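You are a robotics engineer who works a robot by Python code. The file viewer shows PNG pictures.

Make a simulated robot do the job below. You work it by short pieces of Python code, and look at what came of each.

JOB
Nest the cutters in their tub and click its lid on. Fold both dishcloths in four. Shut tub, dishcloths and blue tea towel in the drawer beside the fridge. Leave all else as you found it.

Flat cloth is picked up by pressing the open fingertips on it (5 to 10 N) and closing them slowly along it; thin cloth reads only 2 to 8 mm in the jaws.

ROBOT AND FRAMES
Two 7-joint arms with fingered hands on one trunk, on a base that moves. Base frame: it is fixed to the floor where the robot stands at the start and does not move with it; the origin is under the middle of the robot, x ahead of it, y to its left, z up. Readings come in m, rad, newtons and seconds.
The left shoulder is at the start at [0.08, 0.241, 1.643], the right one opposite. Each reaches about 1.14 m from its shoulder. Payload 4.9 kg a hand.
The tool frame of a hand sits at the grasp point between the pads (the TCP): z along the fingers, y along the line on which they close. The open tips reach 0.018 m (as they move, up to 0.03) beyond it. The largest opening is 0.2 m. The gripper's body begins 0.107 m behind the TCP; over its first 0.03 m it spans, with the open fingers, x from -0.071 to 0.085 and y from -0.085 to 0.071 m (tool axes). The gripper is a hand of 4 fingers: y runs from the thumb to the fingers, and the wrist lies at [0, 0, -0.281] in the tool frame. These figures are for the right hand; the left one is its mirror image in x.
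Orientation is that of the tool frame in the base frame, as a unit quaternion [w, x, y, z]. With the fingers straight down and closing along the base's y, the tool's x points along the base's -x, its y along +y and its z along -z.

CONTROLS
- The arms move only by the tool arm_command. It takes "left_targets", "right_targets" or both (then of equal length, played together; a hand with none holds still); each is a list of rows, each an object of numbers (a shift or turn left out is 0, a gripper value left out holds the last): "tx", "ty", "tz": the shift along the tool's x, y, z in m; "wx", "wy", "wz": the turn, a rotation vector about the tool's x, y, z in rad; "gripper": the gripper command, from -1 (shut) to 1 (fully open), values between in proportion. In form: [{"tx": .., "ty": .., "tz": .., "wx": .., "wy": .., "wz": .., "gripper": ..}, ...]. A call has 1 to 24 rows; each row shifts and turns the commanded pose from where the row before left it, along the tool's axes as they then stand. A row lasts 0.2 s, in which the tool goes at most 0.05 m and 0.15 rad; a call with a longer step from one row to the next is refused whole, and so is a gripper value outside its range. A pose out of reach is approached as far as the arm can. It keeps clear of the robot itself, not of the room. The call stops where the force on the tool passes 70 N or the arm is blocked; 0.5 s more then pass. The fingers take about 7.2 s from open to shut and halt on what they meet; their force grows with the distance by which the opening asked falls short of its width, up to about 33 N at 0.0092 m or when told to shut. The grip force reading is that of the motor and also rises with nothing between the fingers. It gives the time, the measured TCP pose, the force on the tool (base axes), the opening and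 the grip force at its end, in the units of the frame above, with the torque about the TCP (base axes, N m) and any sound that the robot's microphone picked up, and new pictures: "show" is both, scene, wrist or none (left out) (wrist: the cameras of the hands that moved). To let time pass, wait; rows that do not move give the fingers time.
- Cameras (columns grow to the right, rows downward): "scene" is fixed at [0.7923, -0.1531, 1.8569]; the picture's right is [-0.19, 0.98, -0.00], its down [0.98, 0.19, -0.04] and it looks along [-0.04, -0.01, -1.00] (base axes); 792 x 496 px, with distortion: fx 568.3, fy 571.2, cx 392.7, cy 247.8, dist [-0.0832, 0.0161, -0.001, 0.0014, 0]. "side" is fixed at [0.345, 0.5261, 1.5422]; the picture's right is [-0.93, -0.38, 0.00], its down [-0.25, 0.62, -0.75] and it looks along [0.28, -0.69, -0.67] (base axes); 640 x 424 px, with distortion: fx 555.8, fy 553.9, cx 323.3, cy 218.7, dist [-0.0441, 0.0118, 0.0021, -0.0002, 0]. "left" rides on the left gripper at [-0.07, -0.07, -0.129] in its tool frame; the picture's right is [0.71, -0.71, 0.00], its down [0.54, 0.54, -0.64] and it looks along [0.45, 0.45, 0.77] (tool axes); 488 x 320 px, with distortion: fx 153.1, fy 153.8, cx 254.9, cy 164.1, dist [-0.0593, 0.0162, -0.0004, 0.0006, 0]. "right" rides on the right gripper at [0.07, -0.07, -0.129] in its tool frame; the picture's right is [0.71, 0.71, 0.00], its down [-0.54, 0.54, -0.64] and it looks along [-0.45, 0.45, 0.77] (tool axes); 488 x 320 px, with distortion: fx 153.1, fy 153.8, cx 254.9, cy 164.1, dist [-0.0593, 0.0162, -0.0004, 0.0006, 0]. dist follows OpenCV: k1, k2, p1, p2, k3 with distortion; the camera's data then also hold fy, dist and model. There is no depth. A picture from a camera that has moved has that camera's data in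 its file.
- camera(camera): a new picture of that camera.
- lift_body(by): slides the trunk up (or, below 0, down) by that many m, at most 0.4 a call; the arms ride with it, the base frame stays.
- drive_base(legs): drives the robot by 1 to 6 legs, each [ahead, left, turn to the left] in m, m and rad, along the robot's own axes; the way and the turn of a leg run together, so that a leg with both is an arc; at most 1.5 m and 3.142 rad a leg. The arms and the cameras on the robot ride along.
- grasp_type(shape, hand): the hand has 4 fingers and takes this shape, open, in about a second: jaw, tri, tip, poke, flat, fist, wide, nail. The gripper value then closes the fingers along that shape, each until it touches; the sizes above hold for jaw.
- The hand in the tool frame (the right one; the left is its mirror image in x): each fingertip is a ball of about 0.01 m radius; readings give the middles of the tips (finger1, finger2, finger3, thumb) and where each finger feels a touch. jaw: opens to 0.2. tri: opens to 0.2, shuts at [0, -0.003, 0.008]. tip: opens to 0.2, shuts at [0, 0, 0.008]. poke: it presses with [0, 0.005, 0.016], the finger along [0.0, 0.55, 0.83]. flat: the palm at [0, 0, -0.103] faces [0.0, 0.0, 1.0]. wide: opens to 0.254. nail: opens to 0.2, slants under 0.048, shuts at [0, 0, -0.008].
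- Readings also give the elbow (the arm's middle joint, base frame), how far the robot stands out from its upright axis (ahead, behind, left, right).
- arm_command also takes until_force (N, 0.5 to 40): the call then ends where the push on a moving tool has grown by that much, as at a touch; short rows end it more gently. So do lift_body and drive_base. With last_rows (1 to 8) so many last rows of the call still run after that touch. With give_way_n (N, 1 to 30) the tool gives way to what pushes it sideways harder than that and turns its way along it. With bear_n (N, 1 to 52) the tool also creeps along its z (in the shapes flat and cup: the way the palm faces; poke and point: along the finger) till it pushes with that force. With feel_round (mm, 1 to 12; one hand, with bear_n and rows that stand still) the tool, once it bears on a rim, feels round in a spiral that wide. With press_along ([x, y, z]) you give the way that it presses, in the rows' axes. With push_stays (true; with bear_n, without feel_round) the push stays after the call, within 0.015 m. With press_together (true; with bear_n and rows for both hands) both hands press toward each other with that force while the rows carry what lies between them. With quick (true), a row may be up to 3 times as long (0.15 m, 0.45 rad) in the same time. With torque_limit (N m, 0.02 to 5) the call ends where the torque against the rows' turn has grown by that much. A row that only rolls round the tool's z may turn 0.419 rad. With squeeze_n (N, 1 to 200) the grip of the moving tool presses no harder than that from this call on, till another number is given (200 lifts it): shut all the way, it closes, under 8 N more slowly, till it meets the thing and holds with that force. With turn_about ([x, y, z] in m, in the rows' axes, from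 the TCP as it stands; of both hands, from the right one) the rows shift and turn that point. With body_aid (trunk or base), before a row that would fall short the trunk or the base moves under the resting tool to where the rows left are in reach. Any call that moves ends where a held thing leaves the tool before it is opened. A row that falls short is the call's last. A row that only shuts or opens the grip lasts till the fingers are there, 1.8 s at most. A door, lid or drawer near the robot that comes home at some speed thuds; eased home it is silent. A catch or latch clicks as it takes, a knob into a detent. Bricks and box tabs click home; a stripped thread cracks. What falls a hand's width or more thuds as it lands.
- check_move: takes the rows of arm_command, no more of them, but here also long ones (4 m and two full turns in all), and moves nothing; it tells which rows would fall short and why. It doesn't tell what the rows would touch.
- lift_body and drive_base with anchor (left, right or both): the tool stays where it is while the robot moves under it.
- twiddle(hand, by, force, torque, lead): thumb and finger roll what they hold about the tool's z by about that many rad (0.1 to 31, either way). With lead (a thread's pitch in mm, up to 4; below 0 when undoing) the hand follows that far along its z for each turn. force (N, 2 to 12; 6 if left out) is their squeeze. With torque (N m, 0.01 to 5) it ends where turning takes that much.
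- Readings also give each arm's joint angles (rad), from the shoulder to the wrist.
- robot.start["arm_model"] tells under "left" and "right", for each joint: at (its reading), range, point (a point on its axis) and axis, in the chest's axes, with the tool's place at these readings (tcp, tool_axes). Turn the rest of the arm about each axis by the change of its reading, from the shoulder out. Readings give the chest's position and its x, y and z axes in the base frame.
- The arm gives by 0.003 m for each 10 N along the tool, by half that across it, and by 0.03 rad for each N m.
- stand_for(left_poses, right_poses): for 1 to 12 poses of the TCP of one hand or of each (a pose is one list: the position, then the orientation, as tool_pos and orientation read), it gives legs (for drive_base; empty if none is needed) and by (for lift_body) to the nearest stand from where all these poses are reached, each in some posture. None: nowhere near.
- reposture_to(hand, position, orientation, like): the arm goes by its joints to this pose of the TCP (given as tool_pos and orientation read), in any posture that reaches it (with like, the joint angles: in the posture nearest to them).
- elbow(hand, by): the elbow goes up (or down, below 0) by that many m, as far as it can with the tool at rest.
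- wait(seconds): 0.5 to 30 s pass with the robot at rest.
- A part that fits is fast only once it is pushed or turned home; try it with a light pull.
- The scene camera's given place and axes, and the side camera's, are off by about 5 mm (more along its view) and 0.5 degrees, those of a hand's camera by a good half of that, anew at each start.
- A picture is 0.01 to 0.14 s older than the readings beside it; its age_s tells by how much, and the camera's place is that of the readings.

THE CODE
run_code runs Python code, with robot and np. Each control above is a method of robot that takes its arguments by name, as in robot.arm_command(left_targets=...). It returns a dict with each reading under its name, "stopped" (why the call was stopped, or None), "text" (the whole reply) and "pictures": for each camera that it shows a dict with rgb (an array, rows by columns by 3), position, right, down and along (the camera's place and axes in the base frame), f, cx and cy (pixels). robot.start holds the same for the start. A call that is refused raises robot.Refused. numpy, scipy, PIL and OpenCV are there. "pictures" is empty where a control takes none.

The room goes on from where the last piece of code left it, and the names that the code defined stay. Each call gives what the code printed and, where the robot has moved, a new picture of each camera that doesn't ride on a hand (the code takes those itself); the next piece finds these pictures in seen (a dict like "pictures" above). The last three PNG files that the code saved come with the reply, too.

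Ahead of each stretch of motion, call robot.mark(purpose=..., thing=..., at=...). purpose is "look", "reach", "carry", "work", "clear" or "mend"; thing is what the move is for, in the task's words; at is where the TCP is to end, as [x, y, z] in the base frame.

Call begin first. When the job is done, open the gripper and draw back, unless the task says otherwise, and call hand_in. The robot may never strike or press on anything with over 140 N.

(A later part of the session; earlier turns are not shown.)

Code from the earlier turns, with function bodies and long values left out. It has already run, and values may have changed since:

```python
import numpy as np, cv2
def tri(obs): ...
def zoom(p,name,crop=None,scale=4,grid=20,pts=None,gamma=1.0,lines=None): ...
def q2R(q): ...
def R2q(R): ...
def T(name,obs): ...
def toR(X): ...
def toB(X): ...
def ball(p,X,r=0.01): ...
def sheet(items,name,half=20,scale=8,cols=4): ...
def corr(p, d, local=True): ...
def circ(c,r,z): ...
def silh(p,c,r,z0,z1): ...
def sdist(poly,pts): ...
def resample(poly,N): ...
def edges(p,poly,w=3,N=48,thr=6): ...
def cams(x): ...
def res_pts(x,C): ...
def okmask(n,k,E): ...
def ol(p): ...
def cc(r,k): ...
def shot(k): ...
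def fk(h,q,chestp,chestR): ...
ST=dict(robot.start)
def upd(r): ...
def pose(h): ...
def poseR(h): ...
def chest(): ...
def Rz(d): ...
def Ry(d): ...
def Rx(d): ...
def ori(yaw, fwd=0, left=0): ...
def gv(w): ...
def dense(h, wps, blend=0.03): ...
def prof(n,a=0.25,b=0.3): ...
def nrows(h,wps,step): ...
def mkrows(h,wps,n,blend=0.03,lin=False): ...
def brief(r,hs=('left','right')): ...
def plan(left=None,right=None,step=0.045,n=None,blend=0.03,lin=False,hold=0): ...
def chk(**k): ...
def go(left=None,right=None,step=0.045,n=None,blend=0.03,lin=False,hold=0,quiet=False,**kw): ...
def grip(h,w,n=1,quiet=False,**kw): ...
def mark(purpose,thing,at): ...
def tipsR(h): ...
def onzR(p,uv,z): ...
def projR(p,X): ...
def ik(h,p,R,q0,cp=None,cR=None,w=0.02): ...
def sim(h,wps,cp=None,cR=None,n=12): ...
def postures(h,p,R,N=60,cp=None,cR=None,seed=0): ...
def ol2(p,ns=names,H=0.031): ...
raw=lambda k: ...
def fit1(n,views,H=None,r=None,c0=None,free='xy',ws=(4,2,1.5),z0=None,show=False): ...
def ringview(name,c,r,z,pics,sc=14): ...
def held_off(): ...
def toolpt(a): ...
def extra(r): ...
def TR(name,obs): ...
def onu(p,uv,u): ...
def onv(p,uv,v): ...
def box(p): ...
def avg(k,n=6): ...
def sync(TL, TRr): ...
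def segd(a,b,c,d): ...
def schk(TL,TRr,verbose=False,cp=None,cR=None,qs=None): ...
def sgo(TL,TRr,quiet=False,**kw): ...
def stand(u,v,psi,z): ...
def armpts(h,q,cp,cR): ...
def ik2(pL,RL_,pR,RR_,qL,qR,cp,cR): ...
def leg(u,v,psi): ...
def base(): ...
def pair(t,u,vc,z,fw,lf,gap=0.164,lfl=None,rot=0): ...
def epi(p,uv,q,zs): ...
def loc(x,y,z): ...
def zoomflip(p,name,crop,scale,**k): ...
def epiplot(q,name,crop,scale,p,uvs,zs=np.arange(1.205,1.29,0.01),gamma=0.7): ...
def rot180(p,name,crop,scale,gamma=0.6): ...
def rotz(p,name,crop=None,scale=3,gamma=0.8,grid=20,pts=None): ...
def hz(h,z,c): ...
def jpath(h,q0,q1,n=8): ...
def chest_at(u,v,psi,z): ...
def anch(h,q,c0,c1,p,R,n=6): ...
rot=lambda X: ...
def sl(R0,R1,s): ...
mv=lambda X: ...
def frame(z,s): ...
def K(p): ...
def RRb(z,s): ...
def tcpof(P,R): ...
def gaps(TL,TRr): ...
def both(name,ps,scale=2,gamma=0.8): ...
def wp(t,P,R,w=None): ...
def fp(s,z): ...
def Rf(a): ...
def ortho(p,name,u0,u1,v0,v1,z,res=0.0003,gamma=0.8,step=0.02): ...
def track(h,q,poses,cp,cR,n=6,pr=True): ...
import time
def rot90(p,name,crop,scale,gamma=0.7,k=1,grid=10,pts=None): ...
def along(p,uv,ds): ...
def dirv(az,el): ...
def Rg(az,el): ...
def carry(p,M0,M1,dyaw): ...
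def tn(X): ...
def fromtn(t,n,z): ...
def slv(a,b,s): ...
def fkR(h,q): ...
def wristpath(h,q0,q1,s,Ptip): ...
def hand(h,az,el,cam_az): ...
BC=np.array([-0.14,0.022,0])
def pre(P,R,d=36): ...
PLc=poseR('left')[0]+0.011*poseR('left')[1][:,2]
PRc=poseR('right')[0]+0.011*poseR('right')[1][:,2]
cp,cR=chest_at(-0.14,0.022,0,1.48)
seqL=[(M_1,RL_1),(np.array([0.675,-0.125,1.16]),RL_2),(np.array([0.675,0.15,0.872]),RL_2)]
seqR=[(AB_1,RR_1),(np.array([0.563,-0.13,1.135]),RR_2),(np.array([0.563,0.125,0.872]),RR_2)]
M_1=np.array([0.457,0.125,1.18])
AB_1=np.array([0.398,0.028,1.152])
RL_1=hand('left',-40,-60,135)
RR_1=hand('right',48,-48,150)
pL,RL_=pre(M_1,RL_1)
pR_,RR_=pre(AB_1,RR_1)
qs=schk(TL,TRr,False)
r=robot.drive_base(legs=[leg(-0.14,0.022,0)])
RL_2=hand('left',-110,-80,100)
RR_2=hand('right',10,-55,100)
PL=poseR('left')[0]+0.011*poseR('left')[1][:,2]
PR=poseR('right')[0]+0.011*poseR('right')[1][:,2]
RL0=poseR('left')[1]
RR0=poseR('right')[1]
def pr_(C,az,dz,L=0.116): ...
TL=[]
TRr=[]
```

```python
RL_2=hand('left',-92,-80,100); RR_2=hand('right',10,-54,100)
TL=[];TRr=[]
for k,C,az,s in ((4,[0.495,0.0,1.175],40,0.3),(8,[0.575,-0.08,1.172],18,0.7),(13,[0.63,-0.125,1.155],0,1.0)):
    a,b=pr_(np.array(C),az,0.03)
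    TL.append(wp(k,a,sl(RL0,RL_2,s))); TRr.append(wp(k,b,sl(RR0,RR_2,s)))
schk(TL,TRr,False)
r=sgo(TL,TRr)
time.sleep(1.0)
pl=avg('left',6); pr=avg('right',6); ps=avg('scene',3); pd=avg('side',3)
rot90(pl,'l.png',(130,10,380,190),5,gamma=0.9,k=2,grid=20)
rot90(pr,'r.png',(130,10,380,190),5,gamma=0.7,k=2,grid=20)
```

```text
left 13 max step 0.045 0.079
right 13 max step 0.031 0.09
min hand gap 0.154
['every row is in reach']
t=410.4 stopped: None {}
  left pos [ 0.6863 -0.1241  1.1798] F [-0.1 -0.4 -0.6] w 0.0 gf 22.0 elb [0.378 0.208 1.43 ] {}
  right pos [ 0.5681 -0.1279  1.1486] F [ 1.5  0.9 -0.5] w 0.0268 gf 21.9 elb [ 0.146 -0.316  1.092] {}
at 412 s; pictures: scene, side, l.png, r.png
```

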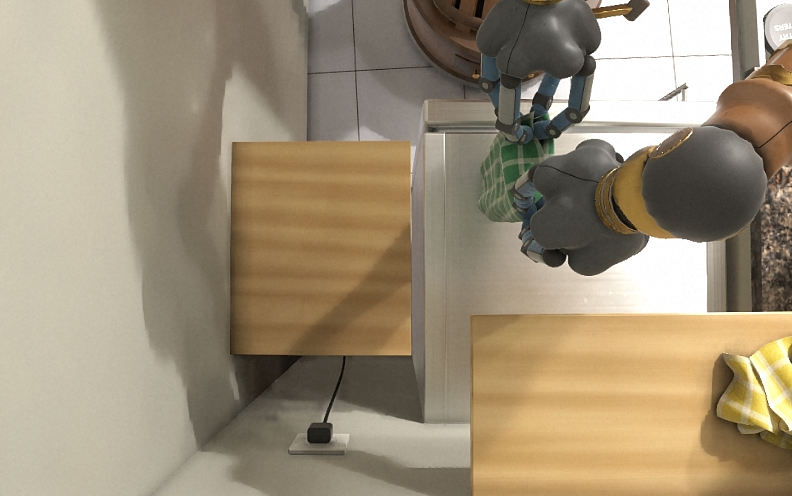

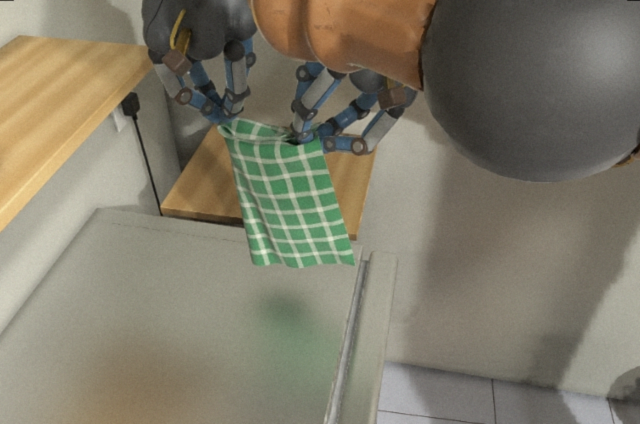

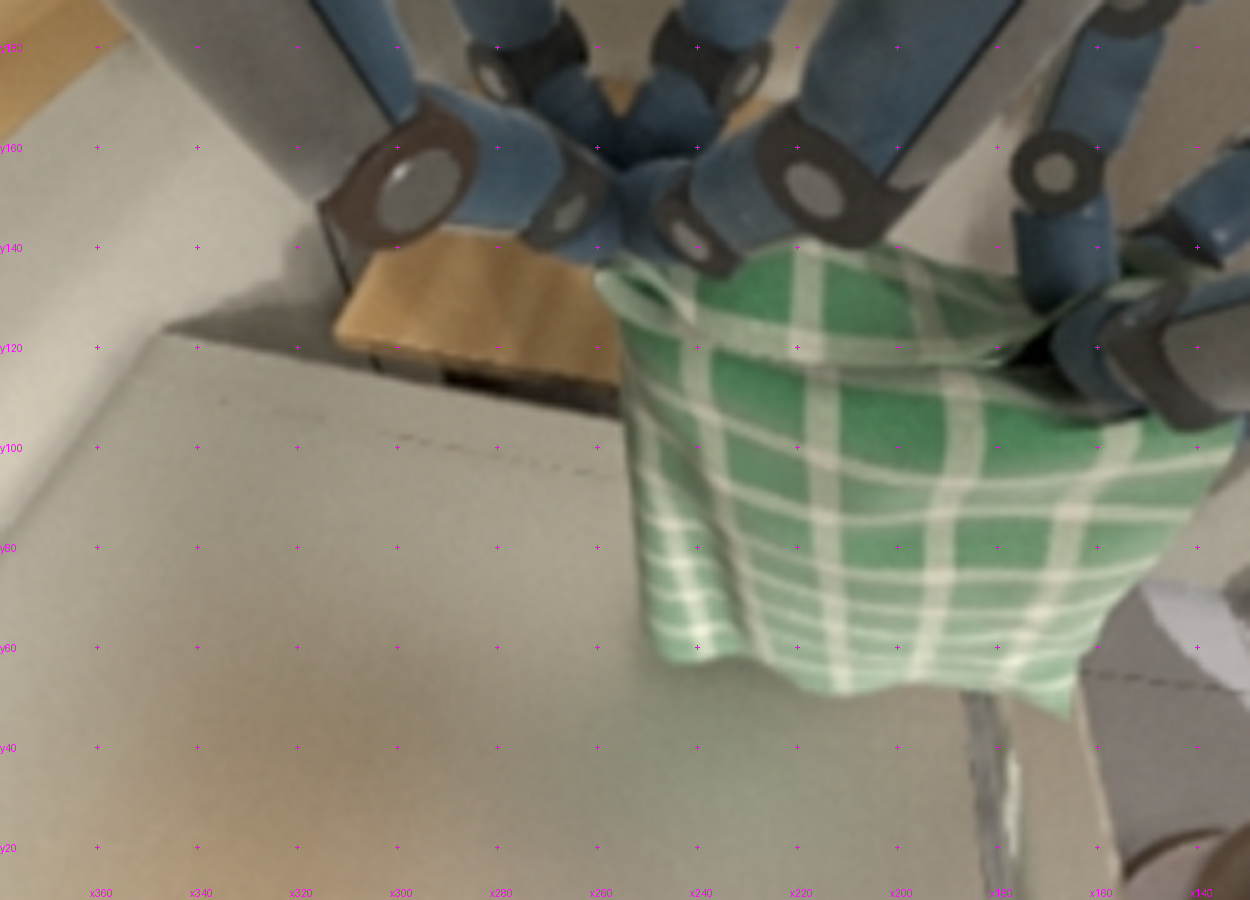

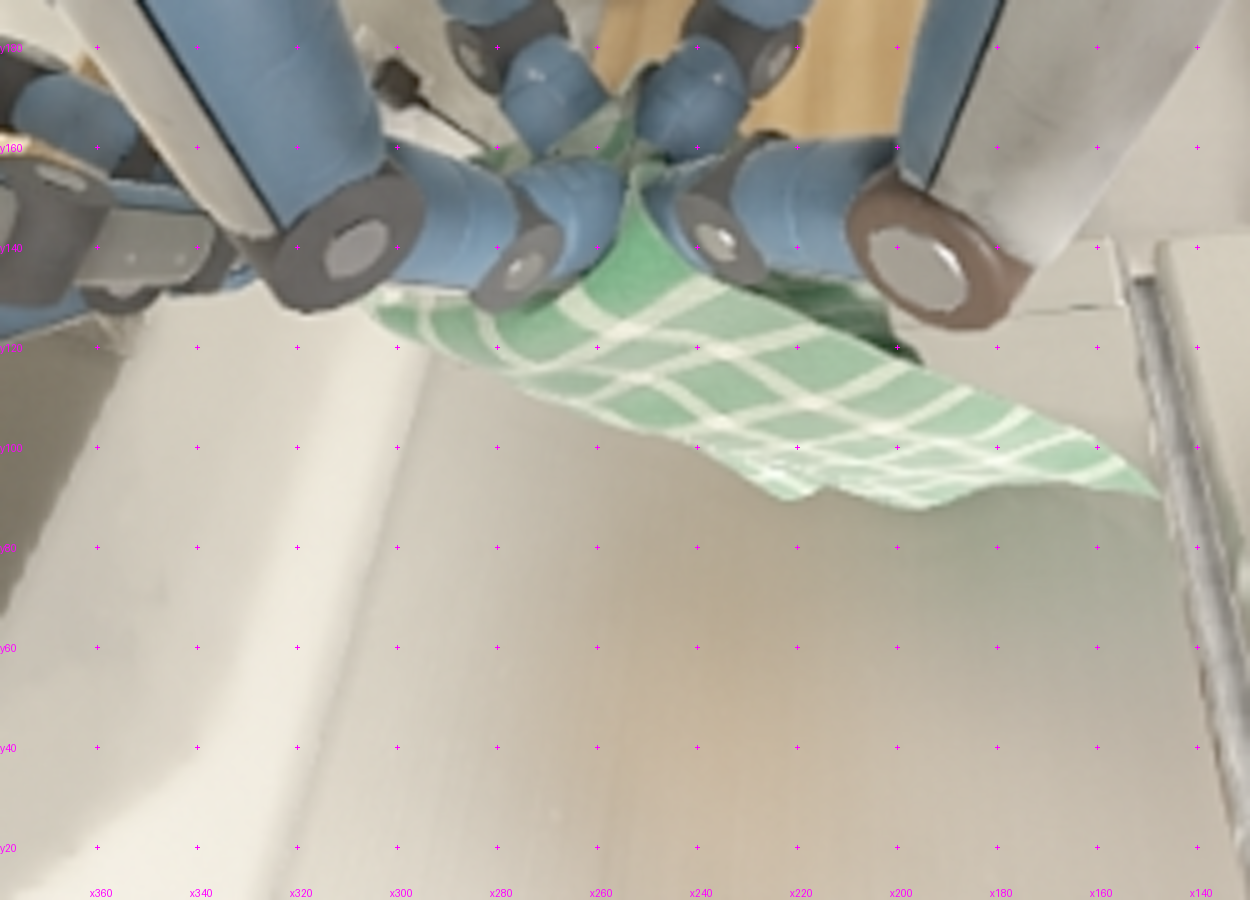

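```python
pd=avg('side',6); ps=avg('scene',6)
zoom(pd,'d.png',(200,100,380,285),6,grid=20,gamma=0.9)
zoom(ps,'s.png',(460,90,590,240),7,grid=20,gamma=0.7)
TR('C',[(pd,(354,265)),(pl,(165.5,46)),(pr,(147,90))])
TR('crease bottom',[(pd,(254,265)),(pl,(246,57)),(pr,(222,89.5))])
```

```text
C [ 0.5006 -0.1055  0.9454] [array([ 0.5, -0.1]), array([-0.3, -1.4]), array([0.9, 1.4])]
crease bottom [ 0.6534 -0.1085  0.9066] [array([2.2, 0.9]), array([ 0.4, -0.8]), array([1.4, 0.9])]
at 412 s; pictures: d.png, s.png
```

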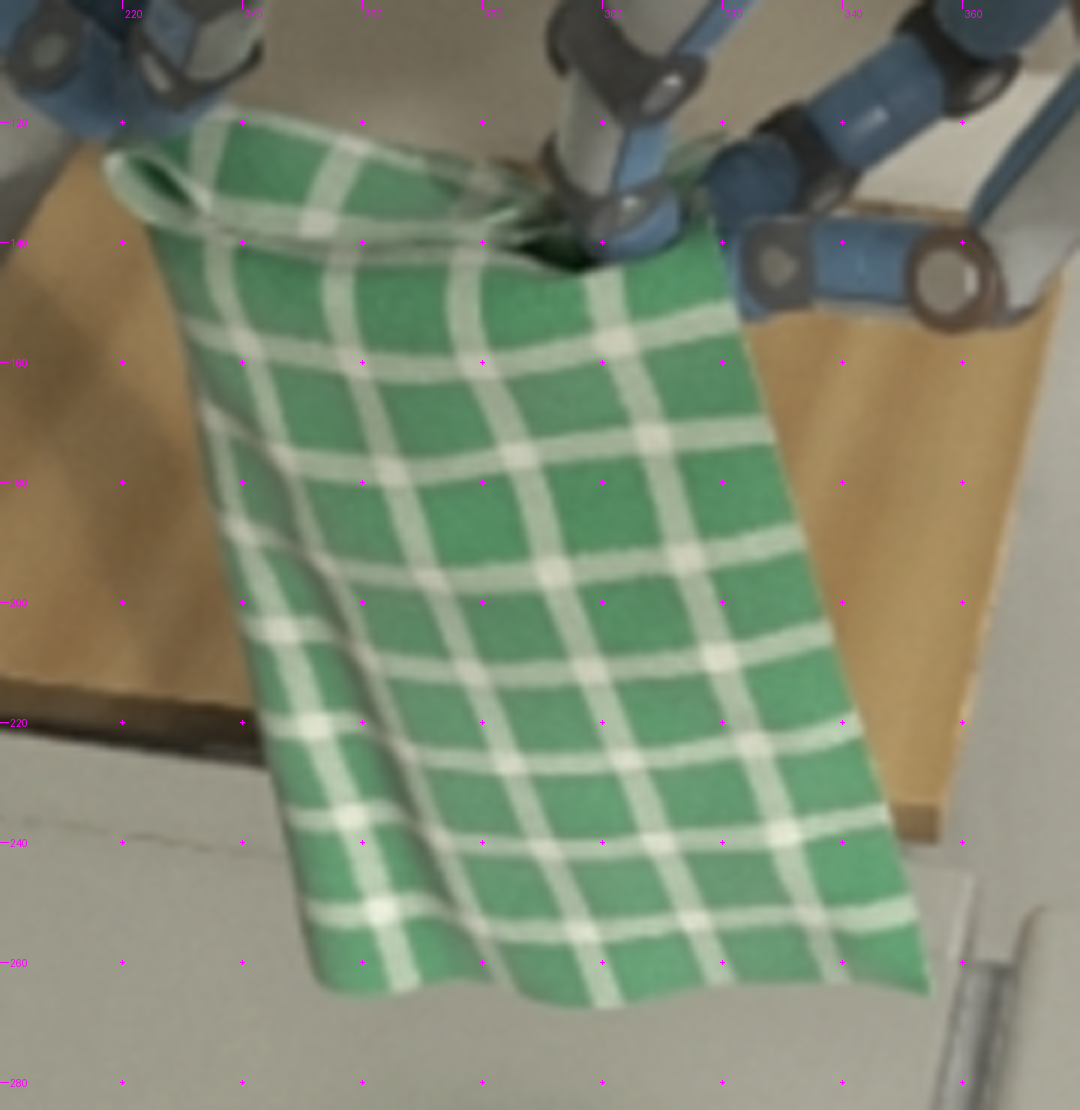

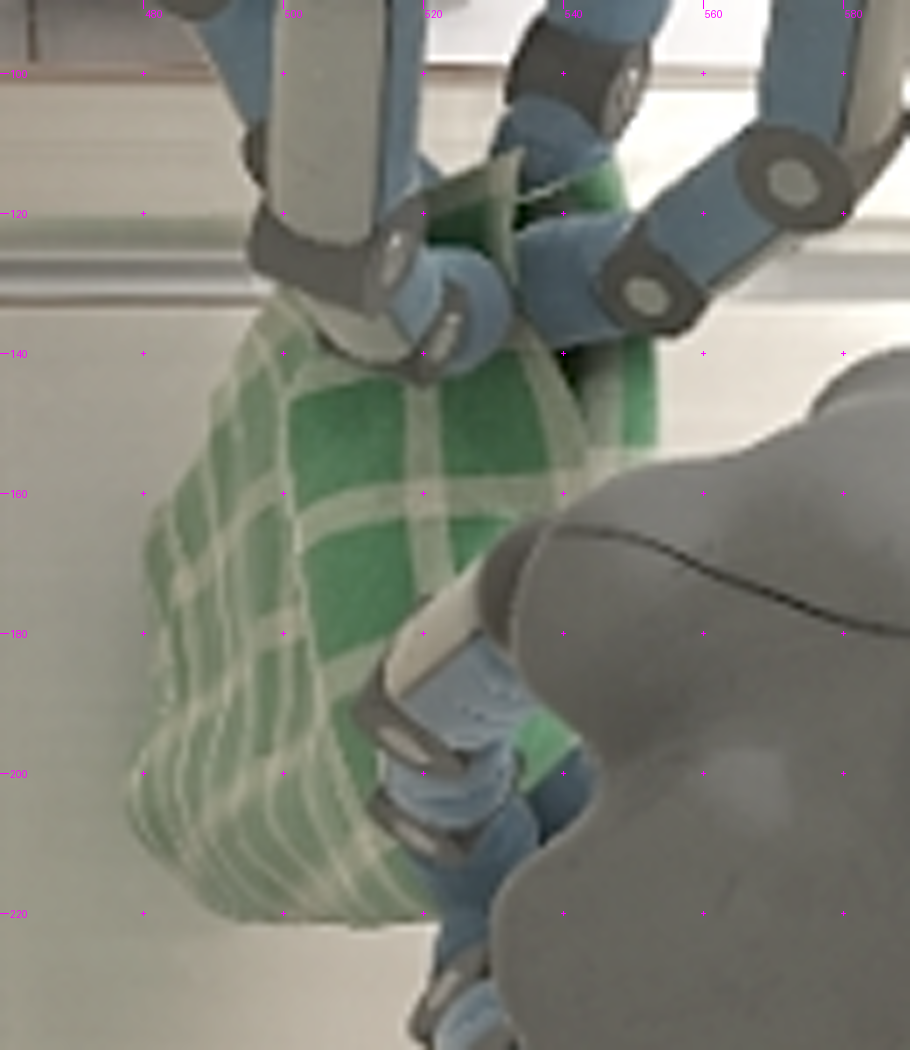

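```python
pl=avg('left',8)
obsd=[(256,142.5),(257.5,160),(265,178),(270.5,196),(277.5,212),(284,227),(290,241),(296.5,255),(300.5,267)]
obsl=[(215,115),(215,97),(214.5,86),(213.5,75),(213,68),(212.5,62),(212,57.5),(211.5,54),(211,50)]
Xs=[TR('c3 r%d'%i,[(pd,a),(pl,b)]) for i,(a,b) in enumerate(zip(obsd,obsl))]
d=np.linalg.norm(np.diff(Xs,axis=0),axis=1); print(d,d.sum())
obsd=[(322,152),(302,156.5),(278,160),(257.5,160),(241,157)]
obsl=[(134,98),(158,95.5),(187,93.5),(215,97),(238,106)]
Xs=[TR('r1 c%d'%i,[(pd,a),(pl,b)]) for i,(a,b) in enumerate(zip(obsd,obsl))]
d=np.linalg.norm(np.diff(Xs,axis=0),axis=1); print(d,d.sum())
TR('loop',[(pd,(218,127)),(pl,(259,133))])
print(tipsR('left').mean(0),tipsR('right').mean(0))
```

```text
c3 r0 [ 0.636  -0.1099  1.1396] [array([ 0.2, -0.2]), array([ 0.2, -0.2])]
c3 r1 [ 0.6322 -0.0989  1.1205] [array([ 0.2, -0.2]), array([ 0.2, -0.2])]
c3 r2 [ 0.625  -0.1004  1.091 ] [array([-0.,  0.]), array([-0.,  0.])]
c3 r3 [ 0.6181 -0.0977  1.0638] [array([ 0.2, -0.1]), array([ 0.2, -0.1])]
c3 r4 [ 0.6106 -0.0995  1.0346] [array([-0.,  0.]), array([-0.,  0.])]
c3 r5 [ 0.6032 -0.1008  1.0062] [array([-0.2,  0.1]), array([-0.2,  0.1])]
c3 r6 [ 0.5959 -0.1028  0.978 ] [array([-0.2,  0.1]), array([-0.2,  0.1])]
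c3 r7 [ 0.5879 -0.1063  0.947 ] [array([-0.2,  0.1]), array([-0.1,  0.1])]
c3 r8 [ 0.5818 -0.1058  0.9229] [array([ 0.1, -0.1]), array([ 0.1, -0.1])]
[0.0223 0.0305 0.0282 0.0302 0.0293 0.0292 0.0322 0.0248] 0.226722180134391
r1 c0 [ 0.55   -0.1048  1.1404] [array([-0.1,  0.1]), array([-0.1,  0.1])]
r1 c1 [ 0.574  -0.1004  1.134 ] [array([ 0.3, -0.5]), array([ 0.4, -0.5])]
r1 c2 [ 0.6037 -0.096   1.1276] [array([ 0.6, -0.6]), array([ 0.6, -0.7])]
r1 c3 [ 0.6322 -0.0989  1.1205] [array([ 0.2, -0.2]), array([ 0.2, -0.2])]
r1 c4 [ 0.6586 -0.1096  1.1134] [array([-0.1,  0.1]), array([-0.1,  0.1])]
[0.0252 0.0307 0.0296 0.0294] 0.11485560666143878
loop [ 0.6871 -0.1149  1.1527] [array([-0.1,  0. ]), array([-0.1,  0. ])]
[ 0.6856 -0.1267  1.1714] [ 0.569  -0.127   1.1456]
at 412 s; pictures: none, as the robot has not moved
```

```python
TL=[wp(3,np.array([0.692,-0.108,1.13]),RL_2),wp(8,np.array([0.695,-0.015,1.035]),RL_2),wp(13,np.array([0.695,0.085,0.935]),RL_2),wp(18,np.array([0.695,0.15,0.872]),RL_2)]
TRr=[wp(3,np.array([0.58,-0.113,1.10]),RR_2),wp(8,np.array([0.581,-0.028,1.012]),RR_2),wp(13,np.array([0.581,0.068,0.922]),RR_2),wp(18,np.array([0.581,0.132,0.873]),RR_2)]
schk(TL,TRr,False); print(gaps(TL,TRr))
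r=sgo(TL,TRr)
ps=avg('scene',4); pd=avg('side',3)
zoom(ps,'s.png',(460,90,720,260),5,grid=20,gamma=0.8)
```

```text
left 18 max step 0.03 0.002
right 18 max step 0.028 0.002
min hand gap 0.154
['every row is in reach']
[0.116, 0.116, 0.116, 0.117, 0.117, 0.117, 0.117, 0.117, 0.117, 0.117, 0.116, 0.116, 0.116, 0.116, 0.116, 0.115, 0.115, 0.115]
t=416.8 stopped: None {}
  left pos [0.6956 0.1521 0.8829] F [-0.2 -0.9  1.2] w 0.0 gf 21.5 elb [0.326 0.36  1.278] {}
  right pos [0.576  0.1315 0.8821] F [-0.6  0.   0.6] w 0.0268 gf 22.2 elb [ 0.143 -0.214  1.077] {}
at 417 s; pictures: scene, side, s.png
```

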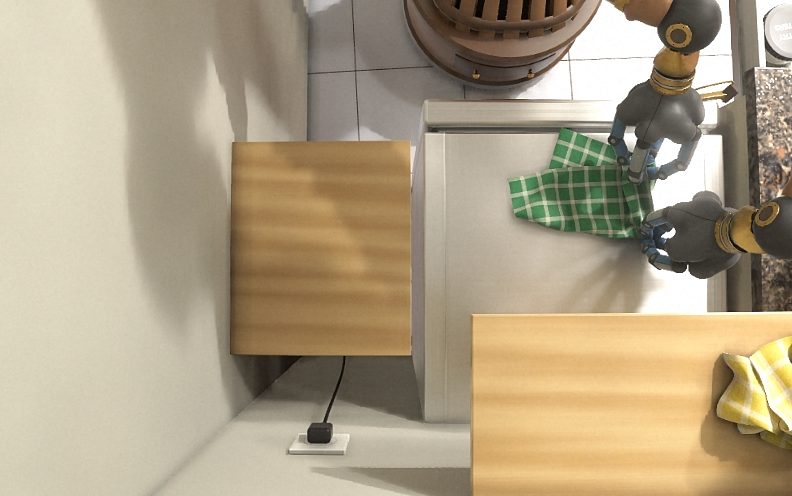

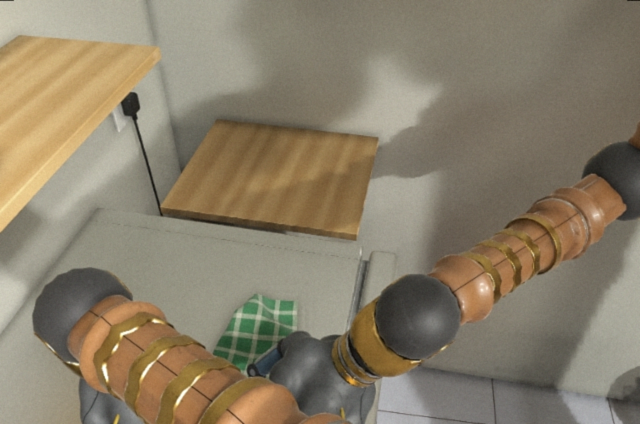

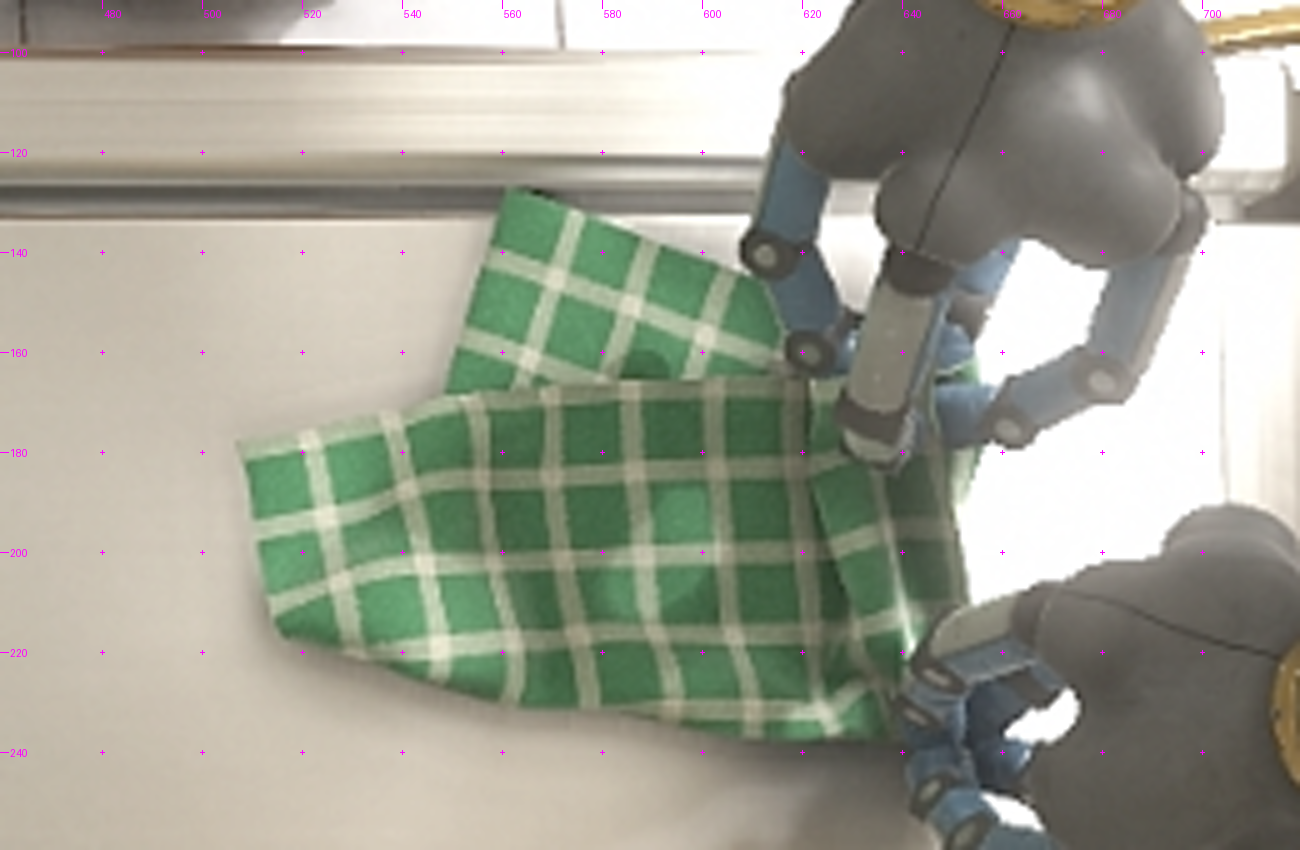

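```python
D_=onzR(ps,(507.5,177.5),0.854); C_=onzR(ps,(561,127),0.853); print(D_,C_,onzR(ps,(515,216),0.856),onzR(ps,(555,169),0.854))
r=robot.arm_command(right_targets=[dict(gripper=gv(0.045))]); upd(r); brief(r,('right',))
RD=Rz(8)@ori(-45,0,0)
PD=np.ravel(D_)+Rz(8)@np.array([0.017,0.017,0])
TRr=[wp(3,np.array([0.56,0.122,0.905]),RR_2,0.045),wp(8,np.array([0.565,0.03,0.95]),sl(RR_2,RD,0.45),0.048),wp(13,np.array([PD[0]-0.005,PD[1]+0.01,0.93]),sl(RR_2,RD,0.92),0.05),wp(16,np.array([PD[0],PD[1],0.895]),RD,0.05)]
schk(None,TRr,True)
```

```text
[ 0.5871 -0.0984  0.854 ] [ 0.4961 -0.0002  0.853 ] [ 0.6556 -0.0863  0.856 ] [ 0.5719 -0.0129  0.854 ]
t=417.8 stopped: None {}
  right pos [0.5757 0.1315 0.8821] F [-1.2 -0.1  1.1] w 0.045 gf 0.1 elb [ 0.143 -0.214  1.078] {}
right 16 max step 0.026 0.193
['every row is in reach']
1  [0.57 0.13 0.89] [ 0.2  0.4 -1.1  1.6 -0.1 -1.3  1.5] 0.00 el [ 0.14 -0.21  1.08] |
2  [0.56 0.13 0.9 ] [ 0.2  0.4 -1.1  1.6 -0.1 -1.3  1.5] 0.00 el [ 0.13 -0.22  1.07] |
3  [0.55 0.12 0.91] [ 0.3  0.4 -1.1  1.7 -0.1 -1.4  1.5] 0.00 el [ 0.13 -0.22  1.07] |
4  [0.55 0.11 0.93] [ 0.3  0.4 -1.1  1.7 -0.  -1.4  1.4] 0.00 el [ 0.13 -0.22  1.07] |
5  [0.56 0.09 0.94] [ 0.4  0.4 -1.1  1.8  0.1 -1.4  1.2] 0.00 el [ 0.13 -0.24  1.07] |
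6  [0.56 0.07 0.95] [ 0.4  0.4 -1.1  1.8  0.2 -1.5  1. ] 0.00 el [ 0.15 -0.26  1.08] |
7  [0.56 0.05 0.96] [ 0.5  0.5 -1.1  1.8  0.3 -1.5  0.8] 0.00 el [ 0.16 -0.28  1.09] |
8  [0.56 0.03 0.96] [ 0.5  0.5 -1.1  1.7  0.4 -1.6  0.7] 0.00 el [ 0.18 -0.29  1.11] |
9  [0.57 0.01 0.96] [ 0.5  0.6 -1.1  1.7  0.5 -1.6  0.5] 0.00 el [ 0.2  -0.31  1.12] |
10  [ 0.57 -0.02  0.96] [ 0.5  0.7 -1.2  1.6  0.6 -1.6  0.3] 0.00 el [ 0.21 -0.32  1.14] |
11  [ 0.58 -0.04  0.95] [ 0.5  0.7 -1.2  1.6  0.7 -1.7  0.2] 0.00 el [ 0.23 -0.33  1.16] |
12  [ 0.59 -0.06  0.95] [ 0.5  0.8 -1.2  1.5  0.7 -1.7  0. ] 0.00 el [ 0.25 -0.33  1.17] |
13  [ 0.6  -0.07  0.94] [ 0.5  0.8 -1.2  1.4  0.8 -1.7 -0.1] 0.00 el [ 0.26 -0.33  1.18] |
14  [ 0.6  -0.07  0.93] [ 0.5  0.8 -1.2  1.4  0.8 -1.7 -0.1] 0.00 el [ 0.26 -0.33  1.19] |
15  [ 0.6  -0.08  0.91] [ 0.5  0.8 -1.2  1.3  0.8 -1.6 -0.2] 0.00 el [ 0.27 -0.33  1.19] |
16  [ 0.6  -0.08  0.91] [ 0.5  0.8 -1.2  1.3  0.8 -1.6 -0.2] 0.00 el [ 0.27 -0.33  1.19] |
at 418 s; pictures: scene, side
```

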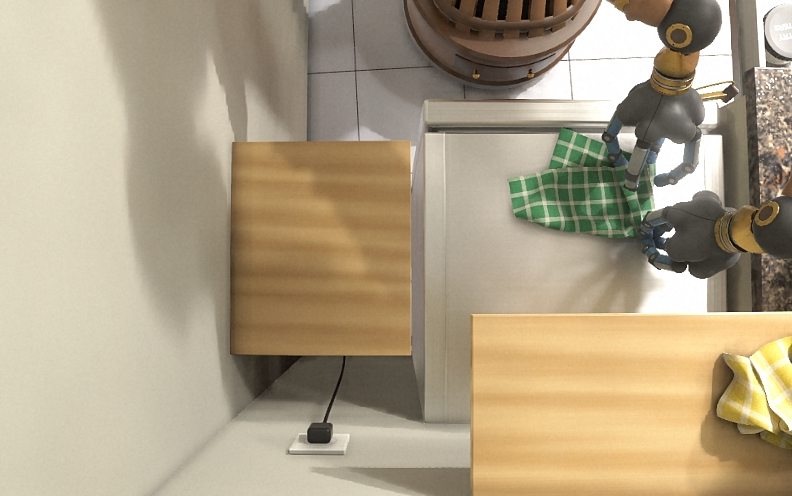

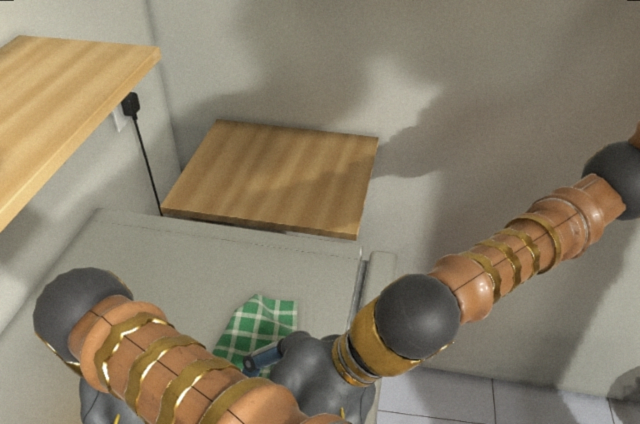

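```python
mark('reach','green dishcloth',[PD[0],PD[1],0.87])
TRr=[wp(3,np.array([0.548,0.124,0.892]),RR_2,0.045),wp(9,np.array([0.555,0.04,0.945]),sl(RR_2,RD,0.42),0.048),wp(15,np.array([PD[0]-0.008,PD[1]+0.012,0.93]),sl(RR_2,RD,0.88),0.05),wp(19,np.array([PD[0],PD[1],0.895]),RD,0.05)]
schk(None,TRr,False)
r=sgo(None,TRr)
ps=avg('scene',4); pl=avg('left',6); pr=avg('right',6)
zoom(ps,'s.png',(500,100,720,260),6,grid=20,gamma=0.8)
rot90(pl,'l.png',(110,10,330,190),5,gamma=0.9,k=2,grid=20)
rot90(pr,'r.png',(150,40,380,200),5,gamma=0.8,k=2,grid=20,pts=[projR(pr,np.ravel(D_))])
```

```text
right 19 max step 0.024 0.149
['every row is in reach']
t=422.2 stopped: None {}
  right pos [ 0.6023 -0.0798  0.9048] F [-1.3 -0.7  0.8] w 0.0486 gf 0.1 elb [ 0.263 -0.33   1.186] {}
at 422 s; pictures: scene, side, s.png, l.png, r.png
```

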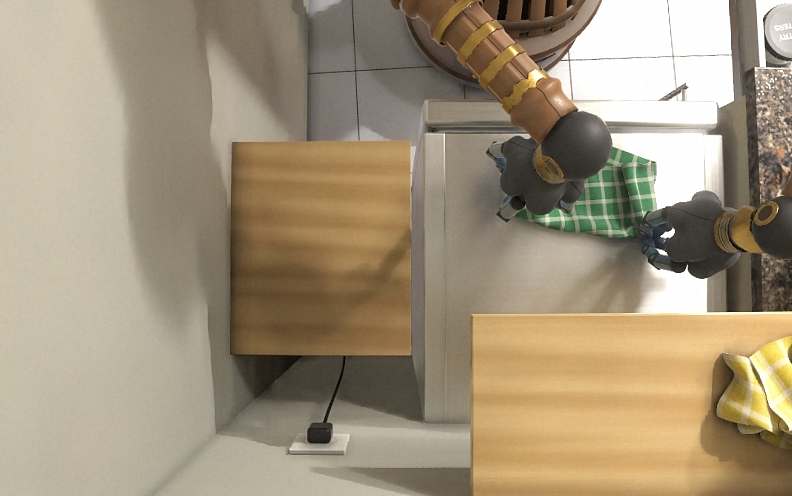

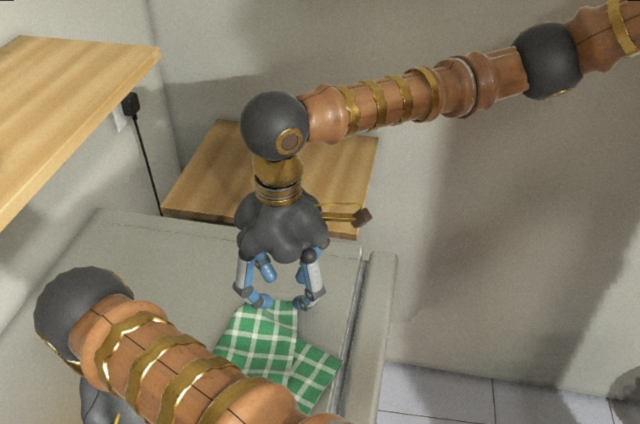

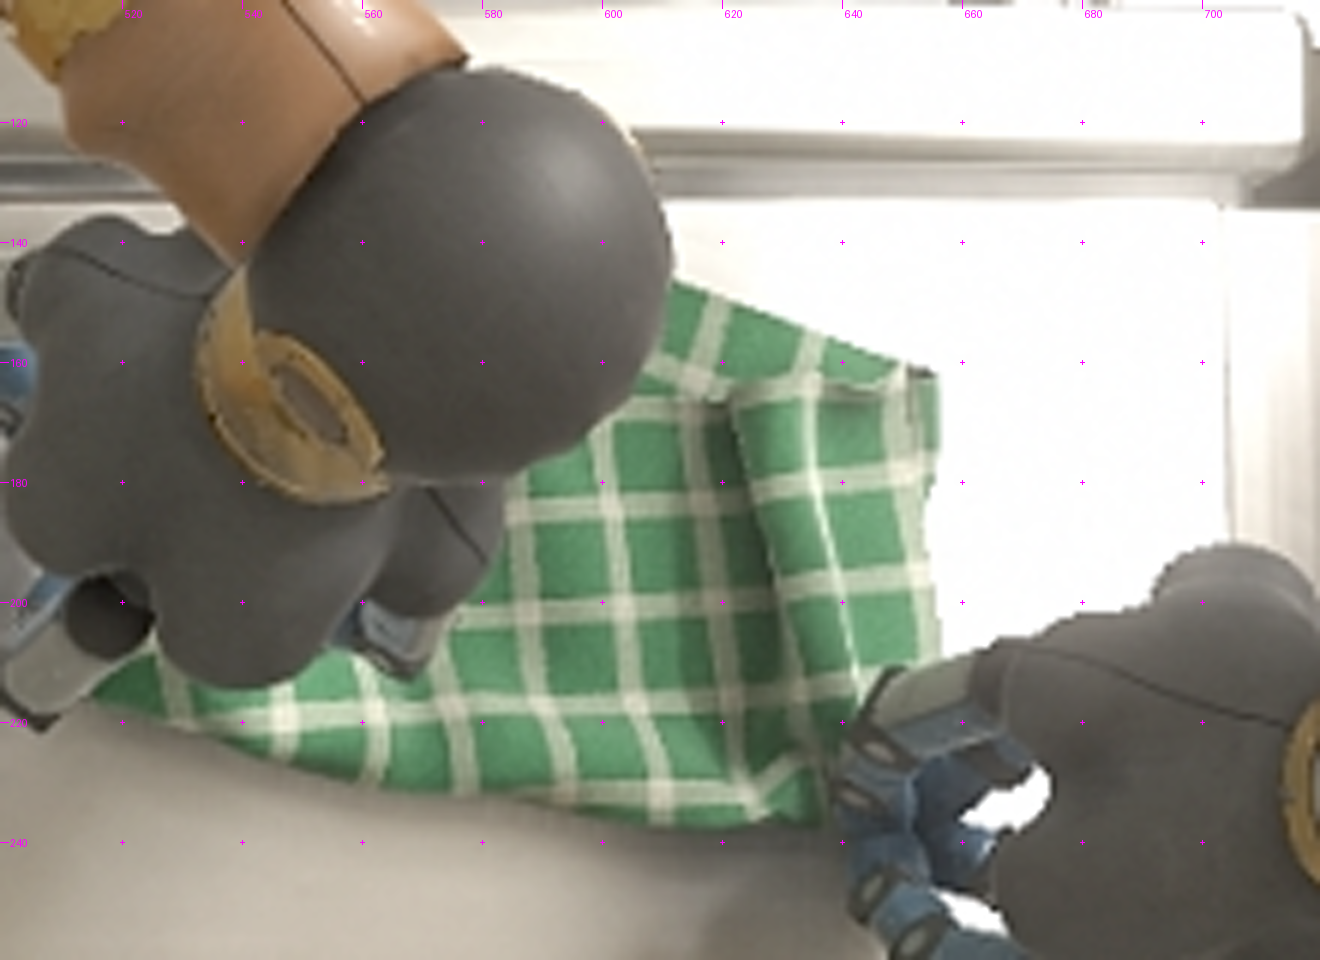

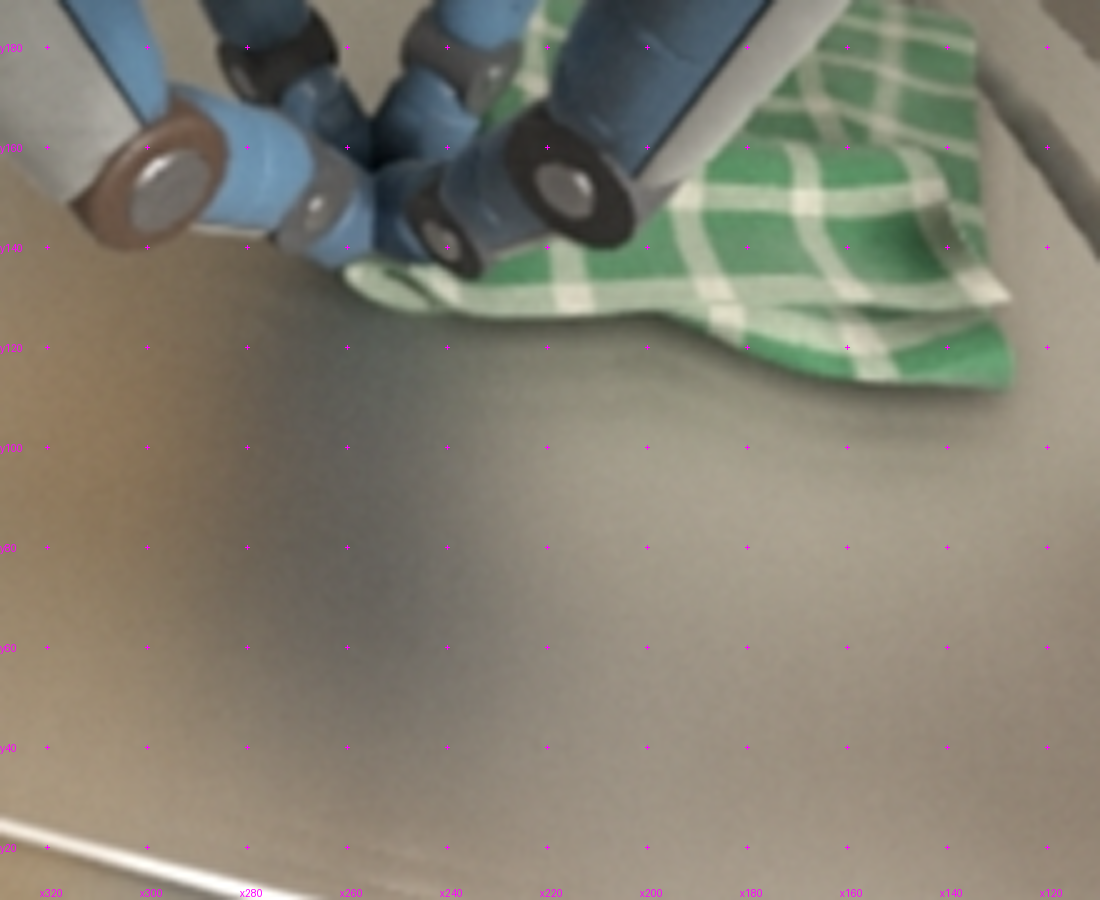

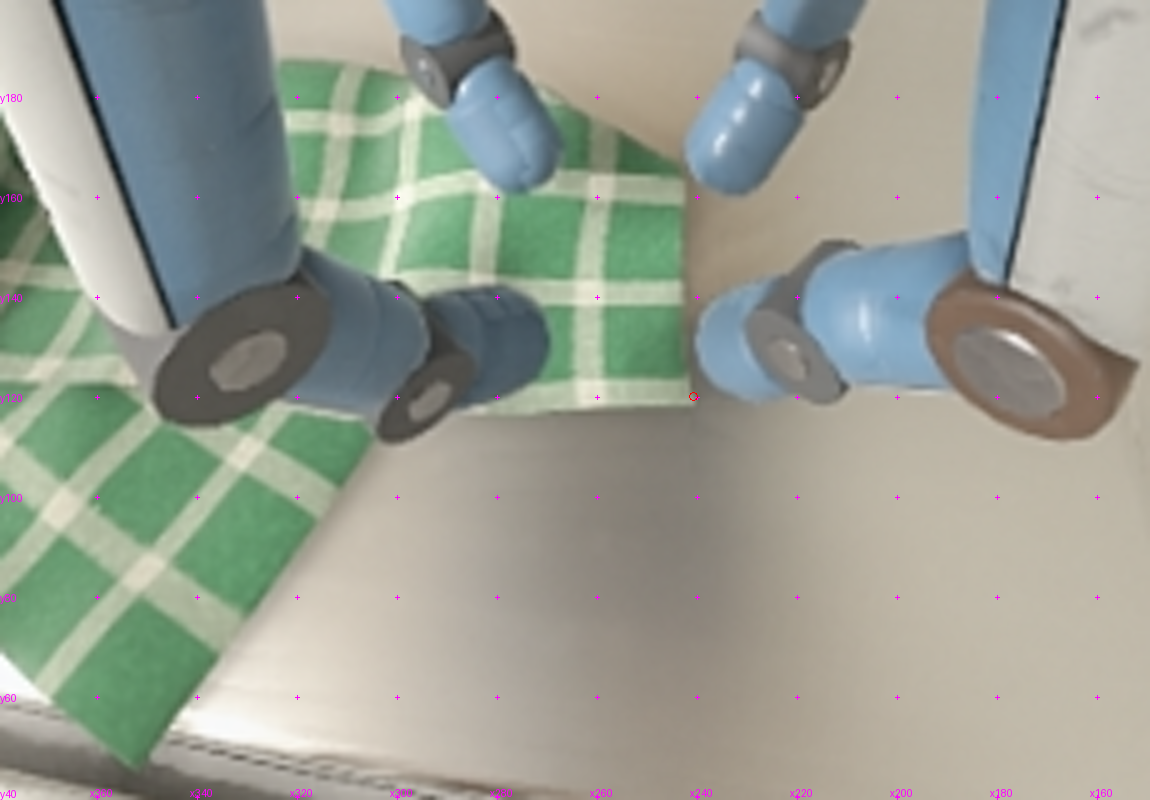

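```python
Dw=np.ravel(onzR(pr,(240.5,118.5),0.853)); print(Dw, onzR(pr,(352,46),0.852))
PD=Dw+Rz(8)@np.array([0.013,0.012,0])
TRr=[(5,np.array([PD[0],PD[1],0.873]),RD,0.037)]
r=sgo(None,TRr)
r=robot.arm_command(right_targets=[dict(),dict(),dict(gripper=-1)],bear_n=5,squeeze_n=22); upd(r); brief(r,('right',))
pr=avg('right',4)
rot90(pr,'r.png',(150,40,380,200),4,gamma=0.8,k=2,grid=20)
print(tipsR('right'))
```

```text
[ 0.5853 -0.0989  0.853 ] [0.4967 0.0005 0.852 ]
t=423.6 stopped: None {}
  right pos [ 0.5967 -0.0848  0.8729] F [-1.4 -1.8  1.7] w 0.0369 gf 0.1 elb [ 0.254 -0.326  1.175] {}
t=425.9 stopped: None {}
  right pos [ 0.5965 -0.0848  0.8742] F [-1.  -0.4  8.1] w 0.0 gf 14.4 elb [ 0.254 -0.326  1.175] {}
[[ 0.5875 -0.0782  0.8614]
 [ 0.6016 -0.0755  0.8614]
 [ 0.6046 -0.0905  0.8609]
 [ 0.5902 -0.093   0.8616]]
at 426 s; pictures: scene, side, r.png
```

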